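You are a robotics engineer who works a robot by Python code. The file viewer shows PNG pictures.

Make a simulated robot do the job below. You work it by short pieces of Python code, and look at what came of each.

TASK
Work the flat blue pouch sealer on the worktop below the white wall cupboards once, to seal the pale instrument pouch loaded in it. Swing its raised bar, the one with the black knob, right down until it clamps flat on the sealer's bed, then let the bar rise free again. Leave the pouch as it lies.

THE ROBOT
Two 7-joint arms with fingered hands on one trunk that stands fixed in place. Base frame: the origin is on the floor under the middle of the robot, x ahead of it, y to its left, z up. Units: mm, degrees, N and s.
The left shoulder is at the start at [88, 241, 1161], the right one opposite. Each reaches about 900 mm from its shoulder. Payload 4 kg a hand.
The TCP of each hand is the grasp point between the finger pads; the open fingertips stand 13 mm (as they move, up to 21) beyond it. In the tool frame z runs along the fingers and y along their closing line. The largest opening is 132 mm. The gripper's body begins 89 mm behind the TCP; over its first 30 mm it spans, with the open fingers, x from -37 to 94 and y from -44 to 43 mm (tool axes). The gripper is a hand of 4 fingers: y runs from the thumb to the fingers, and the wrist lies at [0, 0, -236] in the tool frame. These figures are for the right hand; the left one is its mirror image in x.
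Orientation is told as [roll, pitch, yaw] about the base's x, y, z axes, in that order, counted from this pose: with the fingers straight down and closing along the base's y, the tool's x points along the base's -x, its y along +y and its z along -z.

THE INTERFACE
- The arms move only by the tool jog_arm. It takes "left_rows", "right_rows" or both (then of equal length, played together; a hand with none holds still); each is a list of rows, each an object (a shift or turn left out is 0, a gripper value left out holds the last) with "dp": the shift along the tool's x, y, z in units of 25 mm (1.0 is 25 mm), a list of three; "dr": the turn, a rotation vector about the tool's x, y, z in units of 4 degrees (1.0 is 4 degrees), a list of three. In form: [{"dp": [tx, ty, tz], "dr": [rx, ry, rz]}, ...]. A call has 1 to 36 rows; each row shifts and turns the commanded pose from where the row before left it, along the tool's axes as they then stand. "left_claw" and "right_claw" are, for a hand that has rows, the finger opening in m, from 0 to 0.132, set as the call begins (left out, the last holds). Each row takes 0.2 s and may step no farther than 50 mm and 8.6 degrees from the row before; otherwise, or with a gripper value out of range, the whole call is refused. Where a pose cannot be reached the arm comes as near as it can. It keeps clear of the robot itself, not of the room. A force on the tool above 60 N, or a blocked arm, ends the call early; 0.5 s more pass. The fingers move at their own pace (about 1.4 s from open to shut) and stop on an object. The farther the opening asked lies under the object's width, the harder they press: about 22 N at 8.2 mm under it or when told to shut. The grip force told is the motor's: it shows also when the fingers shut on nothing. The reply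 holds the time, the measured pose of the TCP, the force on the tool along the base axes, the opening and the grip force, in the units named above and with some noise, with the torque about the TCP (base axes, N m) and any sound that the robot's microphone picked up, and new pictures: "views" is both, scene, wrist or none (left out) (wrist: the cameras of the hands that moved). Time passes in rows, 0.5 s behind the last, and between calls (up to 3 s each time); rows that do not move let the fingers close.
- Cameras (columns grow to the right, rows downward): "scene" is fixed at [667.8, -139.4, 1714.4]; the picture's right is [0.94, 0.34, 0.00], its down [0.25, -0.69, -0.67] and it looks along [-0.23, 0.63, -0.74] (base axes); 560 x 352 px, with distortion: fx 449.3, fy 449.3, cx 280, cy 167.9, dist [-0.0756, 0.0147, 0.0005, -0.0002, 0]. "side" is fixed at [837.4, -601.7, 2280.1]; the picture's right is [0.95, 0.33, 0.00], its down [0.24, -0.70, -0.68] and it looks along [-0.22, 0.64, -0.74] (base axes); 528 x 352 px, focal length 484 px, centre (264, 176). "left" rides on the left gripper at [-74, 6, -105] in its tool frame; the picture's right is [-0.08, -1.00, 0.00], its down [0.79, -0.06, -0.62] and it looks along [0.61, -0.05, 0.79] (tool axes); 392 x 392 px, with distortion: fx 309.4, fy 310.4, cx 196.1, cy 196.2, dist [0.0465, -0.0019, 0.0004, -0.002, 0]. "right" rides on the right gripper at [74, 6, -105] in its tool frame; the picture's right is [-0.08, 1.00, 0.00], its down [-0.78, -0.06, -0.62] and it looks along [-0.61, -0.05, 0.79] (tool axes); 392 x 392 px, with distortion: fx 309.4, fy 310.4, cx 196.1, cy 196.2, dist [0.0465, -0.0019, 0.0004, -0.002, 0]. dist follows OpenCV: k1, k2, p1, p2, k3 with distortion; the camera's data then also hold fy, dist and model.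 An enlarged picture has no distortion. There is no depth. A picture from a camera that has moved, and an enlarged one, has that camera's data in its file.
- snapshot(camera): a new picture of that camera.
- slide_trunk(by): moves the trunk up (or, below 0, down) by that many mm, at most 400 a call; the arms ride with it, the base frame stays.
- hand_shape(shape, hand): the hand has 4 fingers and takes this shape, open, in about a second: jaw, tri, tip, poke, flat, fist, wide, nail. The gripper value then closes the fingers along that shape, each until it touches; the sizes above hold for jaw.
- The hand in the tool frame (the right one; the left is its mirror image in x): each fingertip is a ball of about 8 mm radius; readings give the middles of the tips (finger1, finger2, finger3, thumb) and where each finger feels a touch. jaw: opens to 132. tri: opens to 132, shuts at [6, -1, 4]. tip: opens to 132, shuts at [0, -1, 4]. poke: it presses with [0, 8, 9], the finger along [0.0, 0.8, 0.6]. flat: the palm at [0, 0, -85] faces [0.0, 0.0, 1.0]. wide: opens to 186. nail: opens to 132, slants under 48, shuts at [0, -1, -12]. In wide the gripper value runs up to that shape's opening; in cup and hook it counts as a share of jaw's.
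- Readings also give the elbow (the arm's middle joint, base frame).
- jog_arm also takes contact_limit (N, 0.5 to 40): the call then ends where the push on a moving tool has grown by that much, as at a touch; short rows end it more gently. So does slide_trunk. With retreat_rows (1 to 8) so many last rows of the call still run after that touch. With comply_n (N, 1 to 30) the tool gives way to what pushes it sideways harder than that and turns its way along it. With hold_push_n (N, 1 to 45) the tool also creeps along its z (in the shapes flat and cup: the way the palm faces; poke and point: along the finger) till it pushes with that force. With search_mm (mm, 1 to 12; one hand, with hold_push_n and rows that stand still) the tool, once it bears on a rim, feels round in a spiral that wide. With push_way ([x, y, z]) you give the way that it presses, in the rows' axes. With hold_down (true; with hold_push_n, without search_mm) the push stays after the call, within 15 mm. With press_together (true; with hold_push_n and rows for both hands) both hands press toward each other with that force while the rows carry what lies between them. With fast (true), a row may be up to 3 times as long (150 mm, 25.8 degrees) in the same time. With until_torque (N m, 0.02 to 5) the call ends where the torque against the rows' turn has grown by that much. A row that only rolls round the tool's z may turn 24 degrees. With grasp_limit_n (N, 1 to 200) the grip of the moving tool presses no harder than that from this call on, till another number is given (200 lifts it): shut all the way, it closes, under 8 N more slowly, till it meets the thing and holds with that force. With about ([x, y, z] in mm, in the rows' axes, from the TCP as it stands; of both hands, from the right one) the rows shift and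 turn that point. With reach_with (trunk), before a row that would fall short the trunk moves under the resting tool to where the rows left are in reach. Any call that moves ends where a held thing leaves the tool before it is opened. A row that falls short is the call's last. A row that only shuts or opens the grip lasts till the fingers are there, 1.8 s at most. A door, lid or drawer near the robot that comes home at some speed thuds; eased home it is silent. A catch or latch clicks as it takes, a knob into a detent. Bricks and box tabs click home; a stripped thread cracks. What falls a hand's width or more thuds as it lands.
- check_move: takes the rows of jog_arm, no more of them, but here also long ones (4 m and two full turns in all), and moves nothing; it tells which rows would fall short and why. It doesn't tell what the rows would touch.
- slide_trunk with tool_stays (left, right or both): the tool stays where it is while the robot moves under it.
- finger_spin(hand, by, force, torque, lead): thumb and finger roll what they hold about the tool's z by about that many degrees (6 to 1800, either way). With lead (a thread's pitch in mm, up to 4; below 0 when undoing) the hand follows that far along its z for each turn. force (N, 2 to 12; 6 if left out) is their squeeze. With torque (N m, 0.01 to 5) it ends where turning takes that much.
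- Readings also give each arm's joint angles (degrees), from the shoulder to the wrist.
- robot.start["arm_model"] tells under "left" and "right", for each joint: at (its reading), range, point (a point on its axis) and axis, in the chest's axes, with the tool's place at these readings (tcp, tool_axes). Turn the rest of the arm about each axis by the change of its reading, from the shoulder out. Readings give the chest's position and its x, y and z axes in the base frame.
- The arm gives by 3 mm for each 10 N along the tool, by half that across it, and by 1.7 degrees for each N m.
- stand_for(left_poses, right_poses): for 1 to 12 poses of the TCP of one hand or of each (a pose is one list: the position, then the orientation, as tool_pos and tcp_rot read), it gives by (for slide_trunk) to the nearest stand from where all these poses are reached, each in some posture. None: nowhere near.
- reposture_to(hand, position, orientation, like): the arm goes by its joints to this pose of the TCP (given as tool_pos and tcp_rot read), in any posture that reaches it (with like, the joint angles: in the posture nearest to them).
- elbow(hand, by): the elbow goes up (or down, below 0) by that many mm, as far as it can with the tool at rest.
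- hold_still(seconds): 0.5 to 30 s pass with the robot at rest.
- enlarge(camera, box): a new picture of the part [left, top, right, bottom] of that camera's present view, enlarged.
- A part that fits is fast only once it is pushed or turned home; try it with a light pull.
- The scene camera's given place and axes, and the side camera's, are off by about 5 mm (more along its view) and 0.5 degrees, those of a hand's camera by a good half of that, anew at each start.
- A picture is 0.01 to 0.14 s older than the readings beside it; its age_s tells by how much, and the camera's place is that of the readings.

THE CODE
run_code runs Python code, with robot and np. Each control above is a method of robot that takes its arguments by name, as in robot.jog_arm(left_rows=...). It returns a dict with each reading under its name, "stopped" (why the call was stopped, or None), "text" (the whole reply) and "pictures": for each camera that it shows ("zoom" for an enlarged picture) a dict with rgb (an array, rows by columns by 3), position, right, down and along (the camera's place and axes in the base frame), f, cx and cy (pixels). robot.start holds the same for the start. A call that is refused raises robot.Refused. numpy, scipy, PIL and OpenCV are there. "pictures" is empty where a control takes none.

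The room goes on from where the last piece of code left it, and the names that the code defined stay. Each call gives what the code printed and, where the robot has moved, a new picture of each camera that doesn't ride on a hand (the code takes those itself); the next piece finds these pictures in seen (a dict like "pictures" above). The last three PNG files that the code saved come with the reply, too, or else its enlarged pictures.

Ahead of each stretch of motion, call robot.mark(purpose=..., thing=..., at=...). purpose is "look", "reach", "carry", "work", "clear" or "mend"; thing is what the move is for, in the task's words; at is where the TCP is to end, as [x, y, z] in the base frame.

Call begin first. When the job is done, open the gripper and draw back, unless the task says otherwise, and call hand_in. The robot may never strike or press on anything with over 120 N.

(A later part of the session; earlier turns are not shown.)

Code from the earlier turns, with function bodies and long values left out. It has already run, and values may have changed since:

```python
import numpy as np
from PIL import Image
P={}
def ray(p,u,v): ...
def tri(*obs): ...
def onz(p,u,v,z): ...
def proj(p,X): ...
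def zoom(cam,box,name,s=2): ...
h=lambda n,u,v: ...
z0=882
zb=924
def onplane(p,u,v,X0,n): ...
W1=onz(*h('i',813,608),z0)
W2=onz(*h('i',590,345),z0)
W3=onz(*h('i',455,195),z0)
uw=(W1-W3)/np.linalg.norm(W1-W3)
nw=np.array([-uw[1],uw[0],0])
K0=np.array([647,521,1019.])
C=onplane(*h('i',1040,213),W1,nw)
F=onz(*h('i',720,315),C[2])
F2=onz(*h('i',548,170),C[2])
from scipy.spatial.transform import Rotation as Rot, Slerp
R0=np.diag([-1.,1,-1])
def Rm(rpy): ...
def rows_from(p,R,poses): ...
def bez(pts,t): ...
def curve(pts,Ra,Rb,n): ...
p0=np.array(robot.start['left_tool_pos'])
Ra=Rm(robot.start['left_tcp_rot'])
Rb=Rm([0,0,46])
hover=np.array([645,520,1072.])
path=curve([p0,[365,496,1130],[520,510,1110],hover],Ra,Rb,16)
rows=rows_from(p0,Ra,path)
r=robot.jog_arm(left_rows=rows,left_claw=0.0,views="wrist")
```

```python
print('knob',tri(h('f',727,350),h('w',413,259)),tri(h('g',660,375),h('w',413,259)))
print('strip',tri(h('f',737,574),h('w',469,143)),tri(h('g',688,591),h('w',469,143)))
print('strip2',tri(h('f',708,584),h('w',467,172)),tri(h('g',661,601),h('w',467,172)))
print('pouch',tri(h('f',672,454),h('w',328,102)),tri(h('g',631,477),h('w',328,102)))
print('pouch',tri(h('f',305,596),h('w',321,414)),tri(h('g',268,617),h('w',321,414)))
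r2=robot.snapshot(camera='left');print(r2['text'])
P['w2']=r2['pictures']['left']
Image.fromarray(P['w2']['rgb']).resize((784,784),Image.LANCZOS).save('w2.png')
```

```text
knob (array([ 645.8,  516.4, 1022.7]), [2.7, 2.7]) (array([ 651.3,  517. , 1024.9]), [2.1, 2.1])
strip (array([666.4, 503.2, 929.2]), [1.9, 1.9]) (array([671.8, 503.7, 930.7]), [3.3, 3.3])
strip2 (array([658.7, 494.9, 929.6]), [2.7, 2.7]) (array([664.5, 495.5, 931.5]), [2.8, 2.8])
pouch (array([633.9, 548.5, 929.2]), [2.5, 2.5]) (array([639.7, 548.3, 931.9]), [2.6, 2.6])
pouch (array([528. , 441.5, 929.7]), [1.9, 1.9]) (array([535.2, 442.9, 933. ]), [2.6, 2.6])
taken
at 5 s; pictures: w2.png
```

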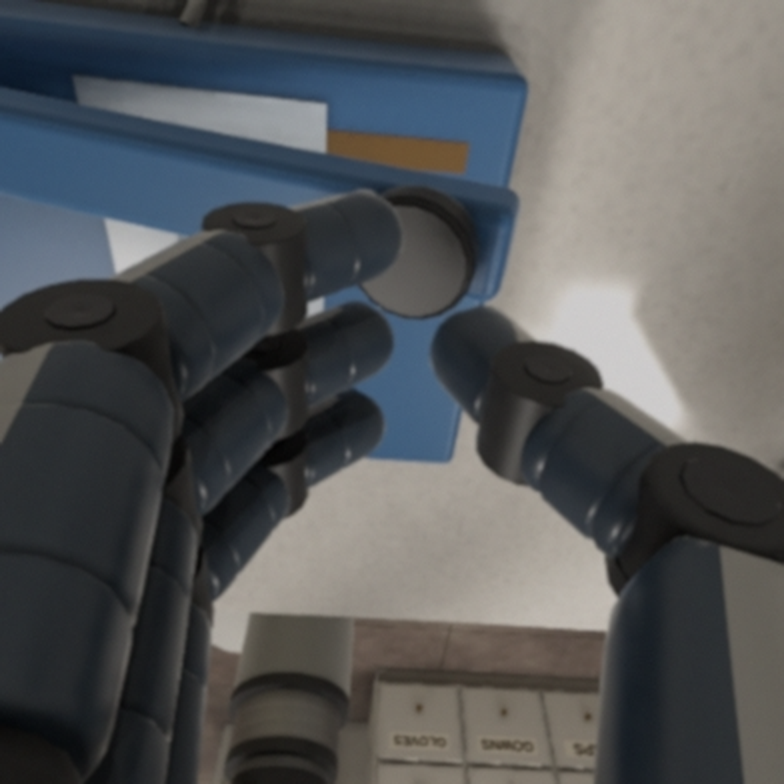

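```python
K=onz(*h('w',413,259),1023.5);print(K)
u=np.array([0.718,-0.696,0]);ez=np.array([0,0,1.])
Hh=K-198*u;Hh[2]=943
T0=K-2*u;T0[2]=1038
def arc(a):
    b=T0+10*u-4*ez-Hh;s,z=b@u,b[2];a=np.radians(a)
    return Hh+u*(s*np.cos(a)+z*np.sin(a))+ez*(-s*np.sin(a)+z*np.cos(a))-10*u+4*ez
pts=[hover+(T0-hover)*t for t in np.linspace(0,1,8)[1:]]+[arc(a) for a in np.linspace(0,13,12)[1:]]+[arc(a) for a in np.arange(13.6,19.1,0.5)]
print(len(pts),pts[6].round(1),arc(16).round(1),pts[-1].round(1))
robot.mark(purpose="work",thing="sealer's bar, pressed down by its black knob",at=arc(16).round().tolist())
r=robot.jog_arm(left_rows=rows_from(hover,Rb,[(q,Rb) for q in pts]),contact_limit=22,views="wrist")
print(r['text'])
P['w3']=r['pictures']['left']
Image.fromarray(P['w3']['rgb']).resize((784,784),Image.LANCZOS).save('w3.png')
zoom('scene',[290,140,410,255],'n')
```

```text
[ 648.8  516.5 1023.5]
30 [ 647.4  517.9 1038. ] [659.6 506.  977.7] [660.6 505.1 965.6]
t: 11.0
left_tool_pos: [659.6, 506.1, 985.5]
left_tcp_rot: [0.0, -0.1, 45.8]
left_wrist_force: [1.9, 0.0, 6.1]
left_torque: [-0.01, 0.03, 0.02]
left_width: 0.2
left_finger_force: 22.0
left_shape: jaw
left_fingertips: [[-23.7, -7.7, 0.1], [0.0, 9.6, 5.5], [23.0, -7.3, 0.4], [0.1, -0.5, 0.2]]
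left_joint angles: [115.7, 5.9, -61.2, 45.2, 56.0, -81.9, 91.6]
left_elbow: [419.2, 298.8, 1247.2]
right_tool_pos: [457.9, 28.3, 1226.6]
right_tcp_rot: [0.0, -0.1, 0.0]
right_wrist_force: [-0.1, -0.4, 0.4]
right_torque: [0.03, 0.02, -0.01]
right_width: 132.0
right_finger_force: 0.1
right_shape: jaw
right_fingertips: [[22.9, 74.0, 5.1], [0.5, 73.6, 4.3], [-23.1, 73.9, 4.9], [-0.3, -74.8, 3.0]]
right_joint angles: [164.8, -2.1, 49.1, 78.8, -16.4, -83.9, -41.3]
right_elbow: [243.9, -206.3, 1466.6]
left joints allow a turn about the tool's z of: [280.0, -80.0]
trunk travel left (down, up): [-176.0, 175.0]
chest position: [67.0, -0.3, 1164.4]
chest axes: [[0.9892, 0.0, -0.1463], [0.0, 1.0, 0.0], [0.1463, 0.0, 0.9892]]
stopped in row 28 (left hand): the force on the tool changed by as much as was asked; the commanded pose now lies on the row's line, as far along as the tool got
n (560, 350)
at 11 s; pictures: scene, side, w3.png, n.png
```

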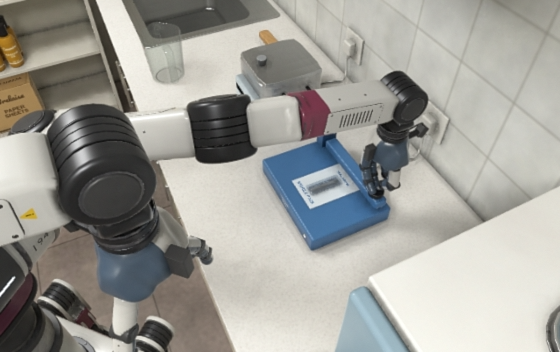

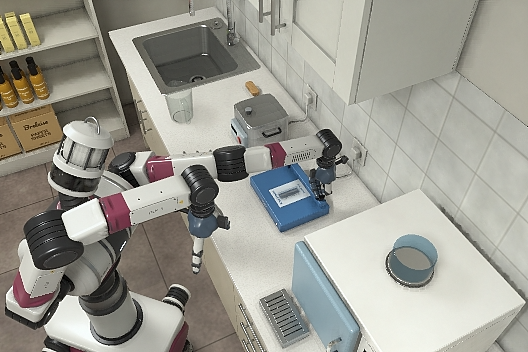

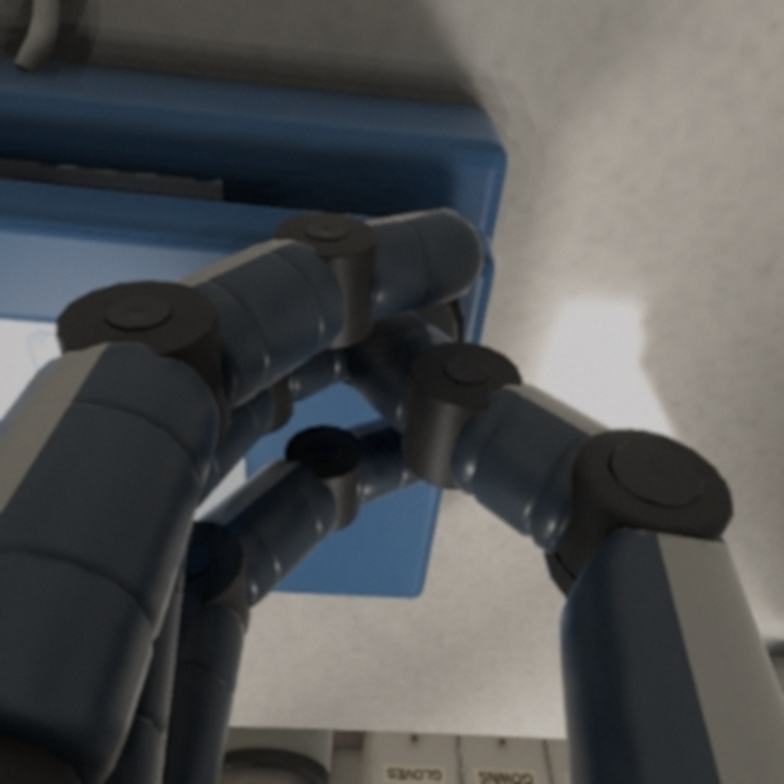

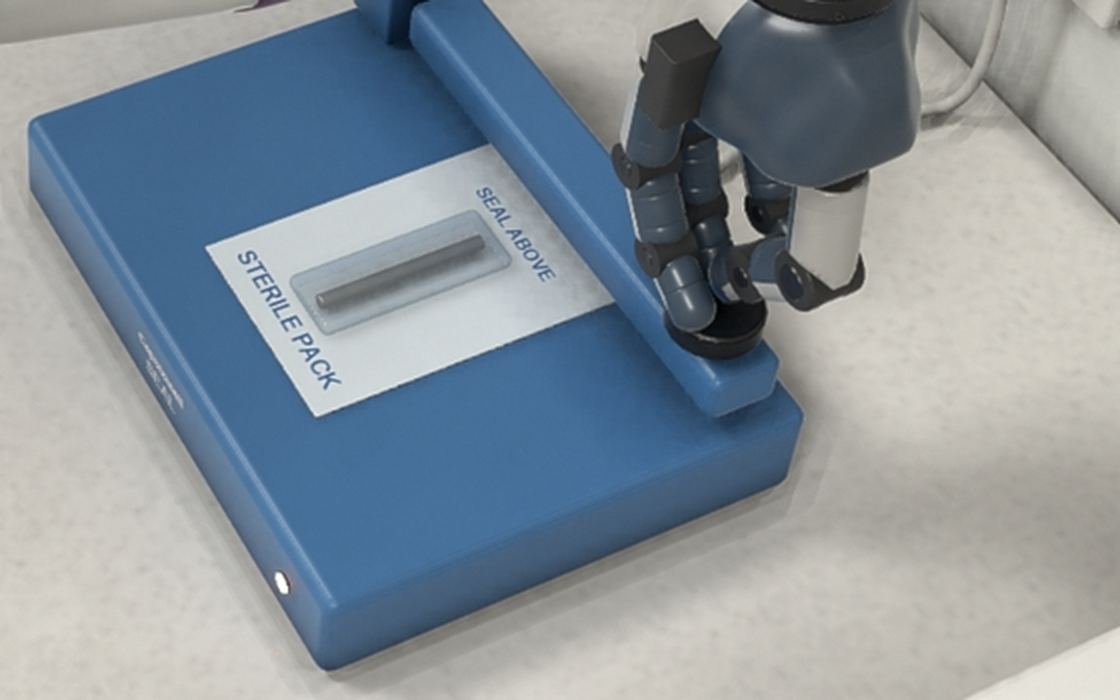

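```python
a=onz(*h('f',722,579),zb);b=onz(*h('f',503,301),zb);uu=(a-b)/np.linalg.norm(a-b);nn=np.array([-uu[1],uu[0],0])
for k,v in dict(endtop=(746,377),endbot=(746,407)).items():
    X=onplane(*h('n',*v),a,nn);print(k,X,((X-a)@uu).round(1))
zoom('scene',[355,180,405,230],'o')
zoom('side',[272,146,340,216],'p')
zoom('scene',[290,115,410,255],'q')
```

```text
endtop [669.  495.  952.7] 12.4
endbot [671.7 492.4 939.7] 16.2
o (560, 350)
p (528, 352)
q (560, 350)
at 14 s; pictures: o.png, p.png, q.png
```

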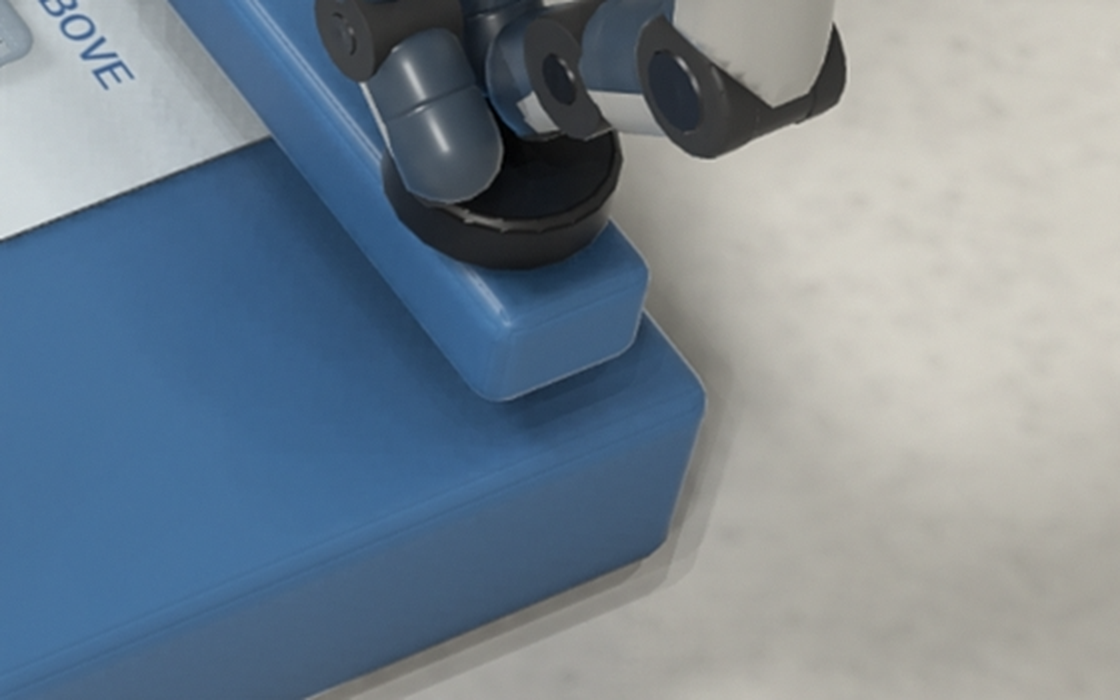

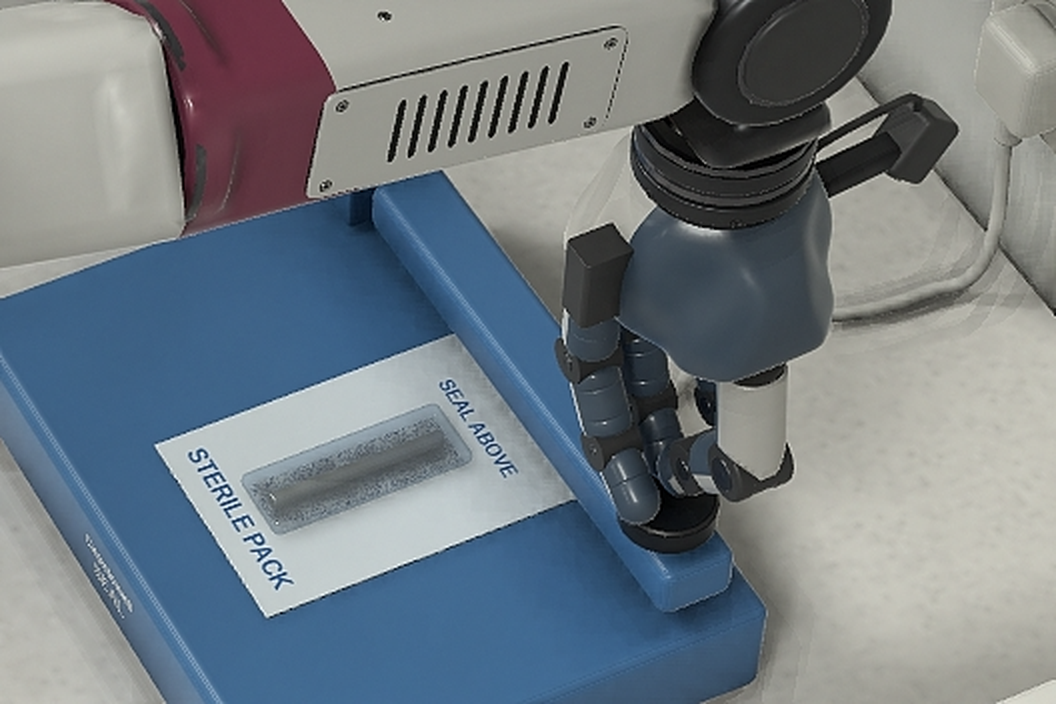

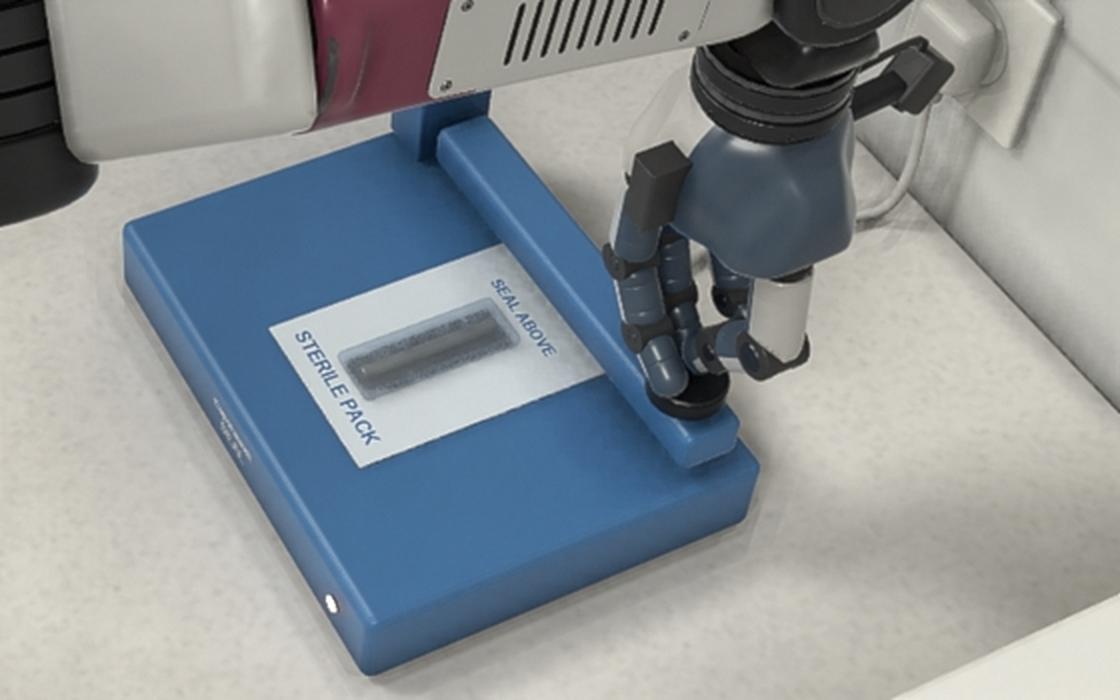

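```python
print('root',onplane(*h('q',464,123),a,nn),'end',onplane(*h('q',712,429),a,nn))
robot.mark(purpose="work",thing="sealer's bar, held clamped on the bed",at=[660,506,982])
r=robot.jog_arm(left_rows=[{'dp':[0,0,0]}]*10,hold_push_n=18)
print(r['text'])
zoom('scene',[355,180,405,230],'o2')
zoom('scene',[290,115,410,255],'q2')
```

```text
root [515.8 644.3 954. ] end [668.  496.  955.1]
t: 16.1
left_tool_pos: [659.9, 505.8, 984.8]
left_tcp_rot: [0.1, -0.5, 45.6]
left_wrist_force: [1.8, 3.3, 18.7]
left_mean force: [1.42, 2.53, 16.41]
left_torque: [0.08, 0.13, -0.03]
left_width: 0.2
left_finger_force: 22.0
left_shape: jaw
left_fingertips: [[-23.7, -7.7, 0.1], [-0.7, 9.2, 5.4], [23.0, -7.3, 0.4], [0.1, -0.5, 0.2]]
left_joint angles: [115.5, 5.8, -61.1, 45.3, 55.9, -81.5, 91.6]
left_elbow: [414.4, 302.4, 1250.6]
right_tool_pos: [458.0, 27.6, 1225.0]
right_tcp_rot: [0.0, -0.1, 0.0]
right_wrist_force: [-0.3, -0.1, 0.2]
right_mean force: [0.01, -0.07, 0.02]
right_torque: [-0.04, -0.04, 0.0]
right_width: 132.0
right_finger_force: 0.3
right_shape: jaw
right_fingertips: [[22.9, 74.0, 5.1], [0.5, 73.6, 4.3], [-23.1, 73.9, 4.9], [-0.3, -74.8, 3.0]]
right_joint angles: [164.7, -2.2, 49.0, 78.7, -16.4, -83.9, -41.3]
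right_elbow: [244.3, -204.7, 1465.9]
left joints allow a turn about the tool's z of: [280.0, -80.0]
trunk travel left (down, up): [-176.0, 175.0]
chest position: [66.1, -0.7, 1164.2]
chest axes: [[0.9894, 0.0001, -0.1449], [0.0, 1.0, 0.0008], [0.1449, -0.0008, 0.9894]]
o2 (560, 350)
q2 (560, 350)
at 16 s; pictures: scene, side, o2.png, q2.png
```

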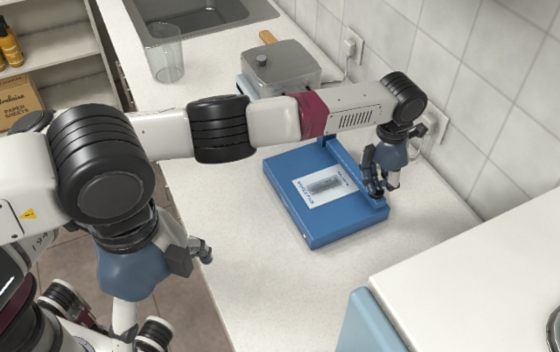

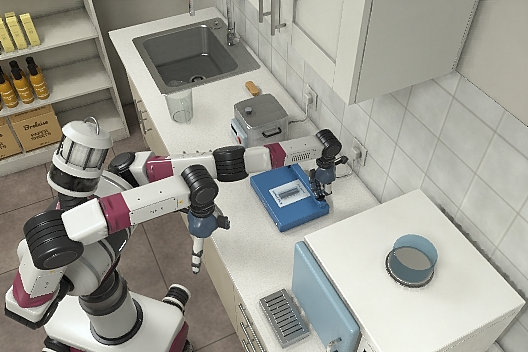

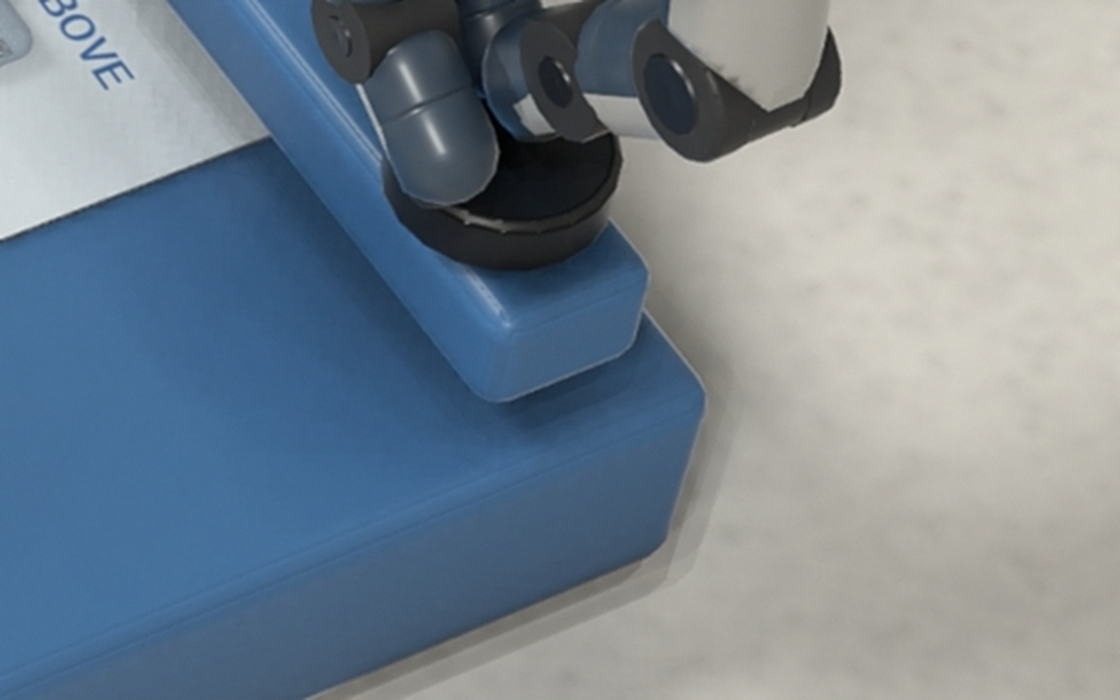

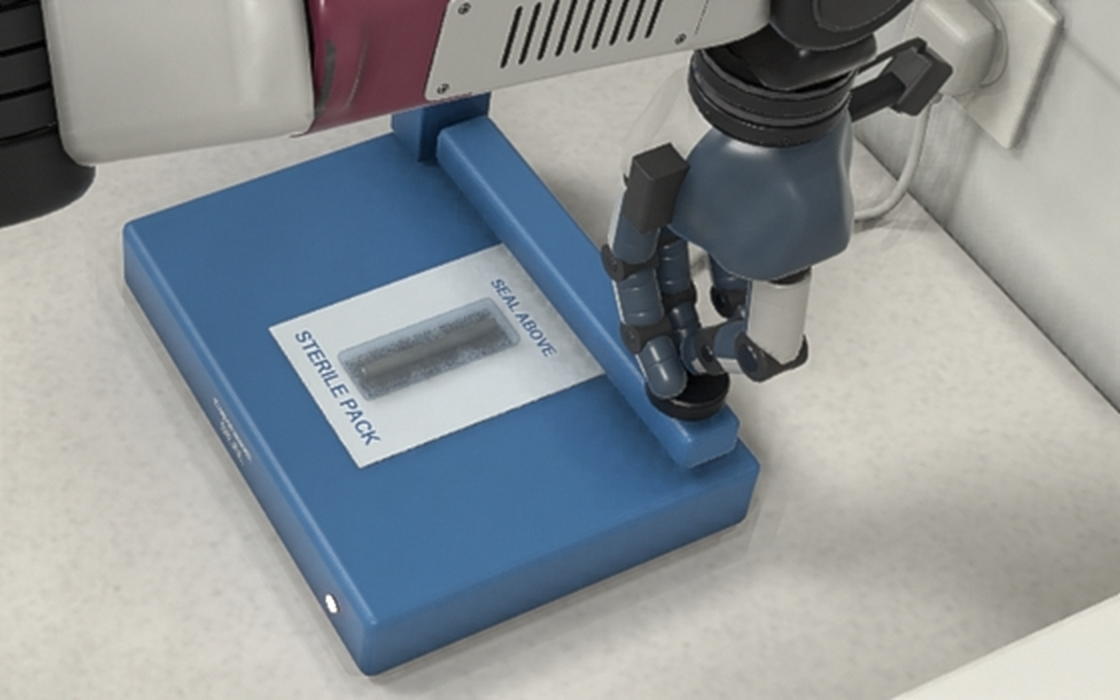

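```python
pc=np.array([659.9,505.8,980.0])
up=[arc(x) for x in (14.5,12.5,10,7.5,5,2.5,0)]+[T0+np.array([-2,1,12.]),T0+np.array([-7,0,26.])]
robot.mark(purpose="work",thing="sealer's bar, let rise free",at=up[-1].round().tolist())
r=robot.jog_arm(left_rows=rows_from(pc,Rb,[(q,Rb) for q in up]))
print(r['left_tool_pos'],r['left_wrist_force'],r['stopped'])
if r['stopped'] is None:
    p1=np.array(r['left_tool_pos']);R1=Rm(r['left_tcp_rot']);end=np.array([470,460,1150.])
    robot.mark(purpose="clear",thing="pouch sealer",at=end.tolist())
    r=robot.jog_arm(left_rows=rows_from(p1,R1,curve([p1,p1+[-25,-8,55],end],R1,Rm([0,0,30]),10)),left_claw=0.132)
    print(r['text'])
zoom('scene',[290,115,410,255],'z1')
zoom('side',[272,146,340,216],'z2')
```

```text
[639.2, 519.2, 1061.6] [0.6, 0.8, -1.2] None
t: 20.8
left_tool_pos: [472.1, 458.5, 1147.9]
left_tcp_rot: [0.2, 0.1, 30.2]
left_wrist_force: [0.0, 0.5, -0.1]
left_torque: [0.02, 0.02, 0.01]
left_width: 131.7
left_finger_force: 0.1
left_shape: jaw
left_fingertips: [[-23.3, 73.2, 4.5], [-0.2, 73.4, 6.8], [23.0, 73.9, 5.5], [0.2, -76.3, 4.2]]
left_joint angles: [145.9, -15.5, -67.2, 94.0, 44.4, -82.6, 54.4]
left_elbow: [323.8, 172.8, 1406.7]
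right_tool_pos: [459.6, 27.6, 1226.8]
right_tcp_rot: [0.0, 0.0, 0.0]
right_wrist_force: [0.1, -0.6, -0.3]
right_torque: [-0.02, -0.01, -0.02]
right_width: 132.0
right_finger_force: 0.1
right_shape: jaw
right_fingertips: [[22.9, 74.0, 5.1], [0.5, 73.6, 4.3], [-23.1, 73.9, 4.9], [-0.3, -74.8, 3.0]]
right_joint angles: [164.5, -2.3, 48.9, 78.7, -16.3, -83.8, -41.4]
right_elbow: [241.9, -204.1, 1468.1]
left joints allow a turn about the tool's z of: [250.0, -40.0]
trunk travel left (down, up): [-175.0, 176.0]
chest position: [66.8, -0.6, 1166.1]
chest axes: [[0.9897, 0.0, -0.1433], [0.0, 1.0, 0.0001], [0.1433, -0.0001, 0.9897]]
z1 (560, 350)
z2 (528, 352)
at 21 s; pictures: scene, side, z1.png, z2.png
```

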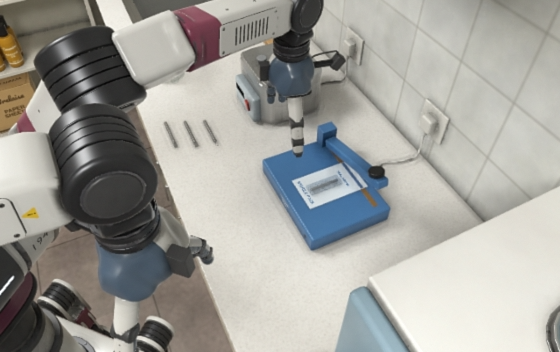

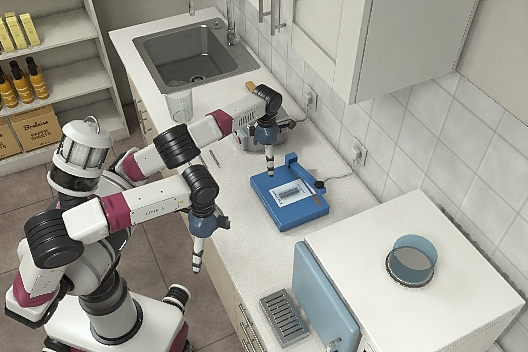

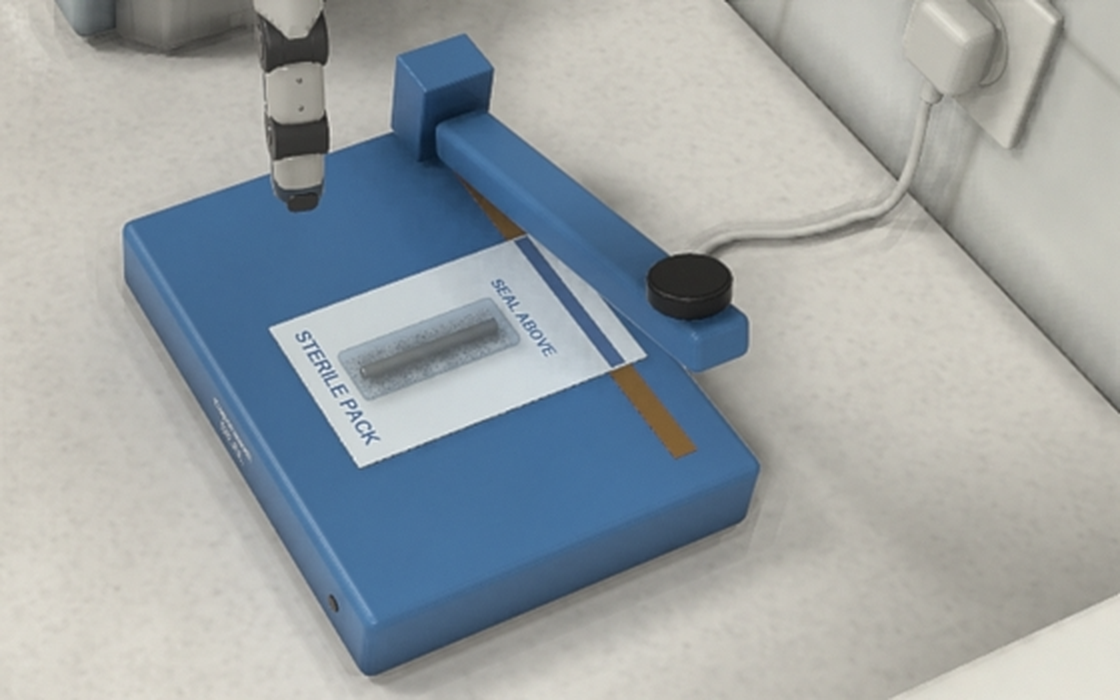

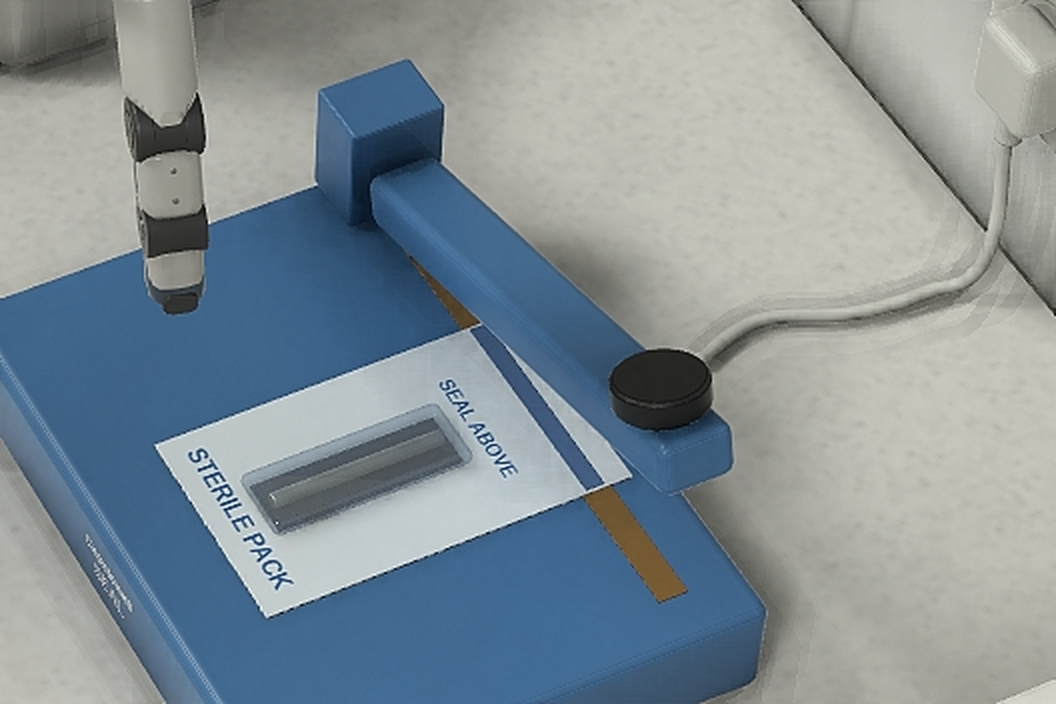

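Request:
hand_in()

```text
Handed in.
```

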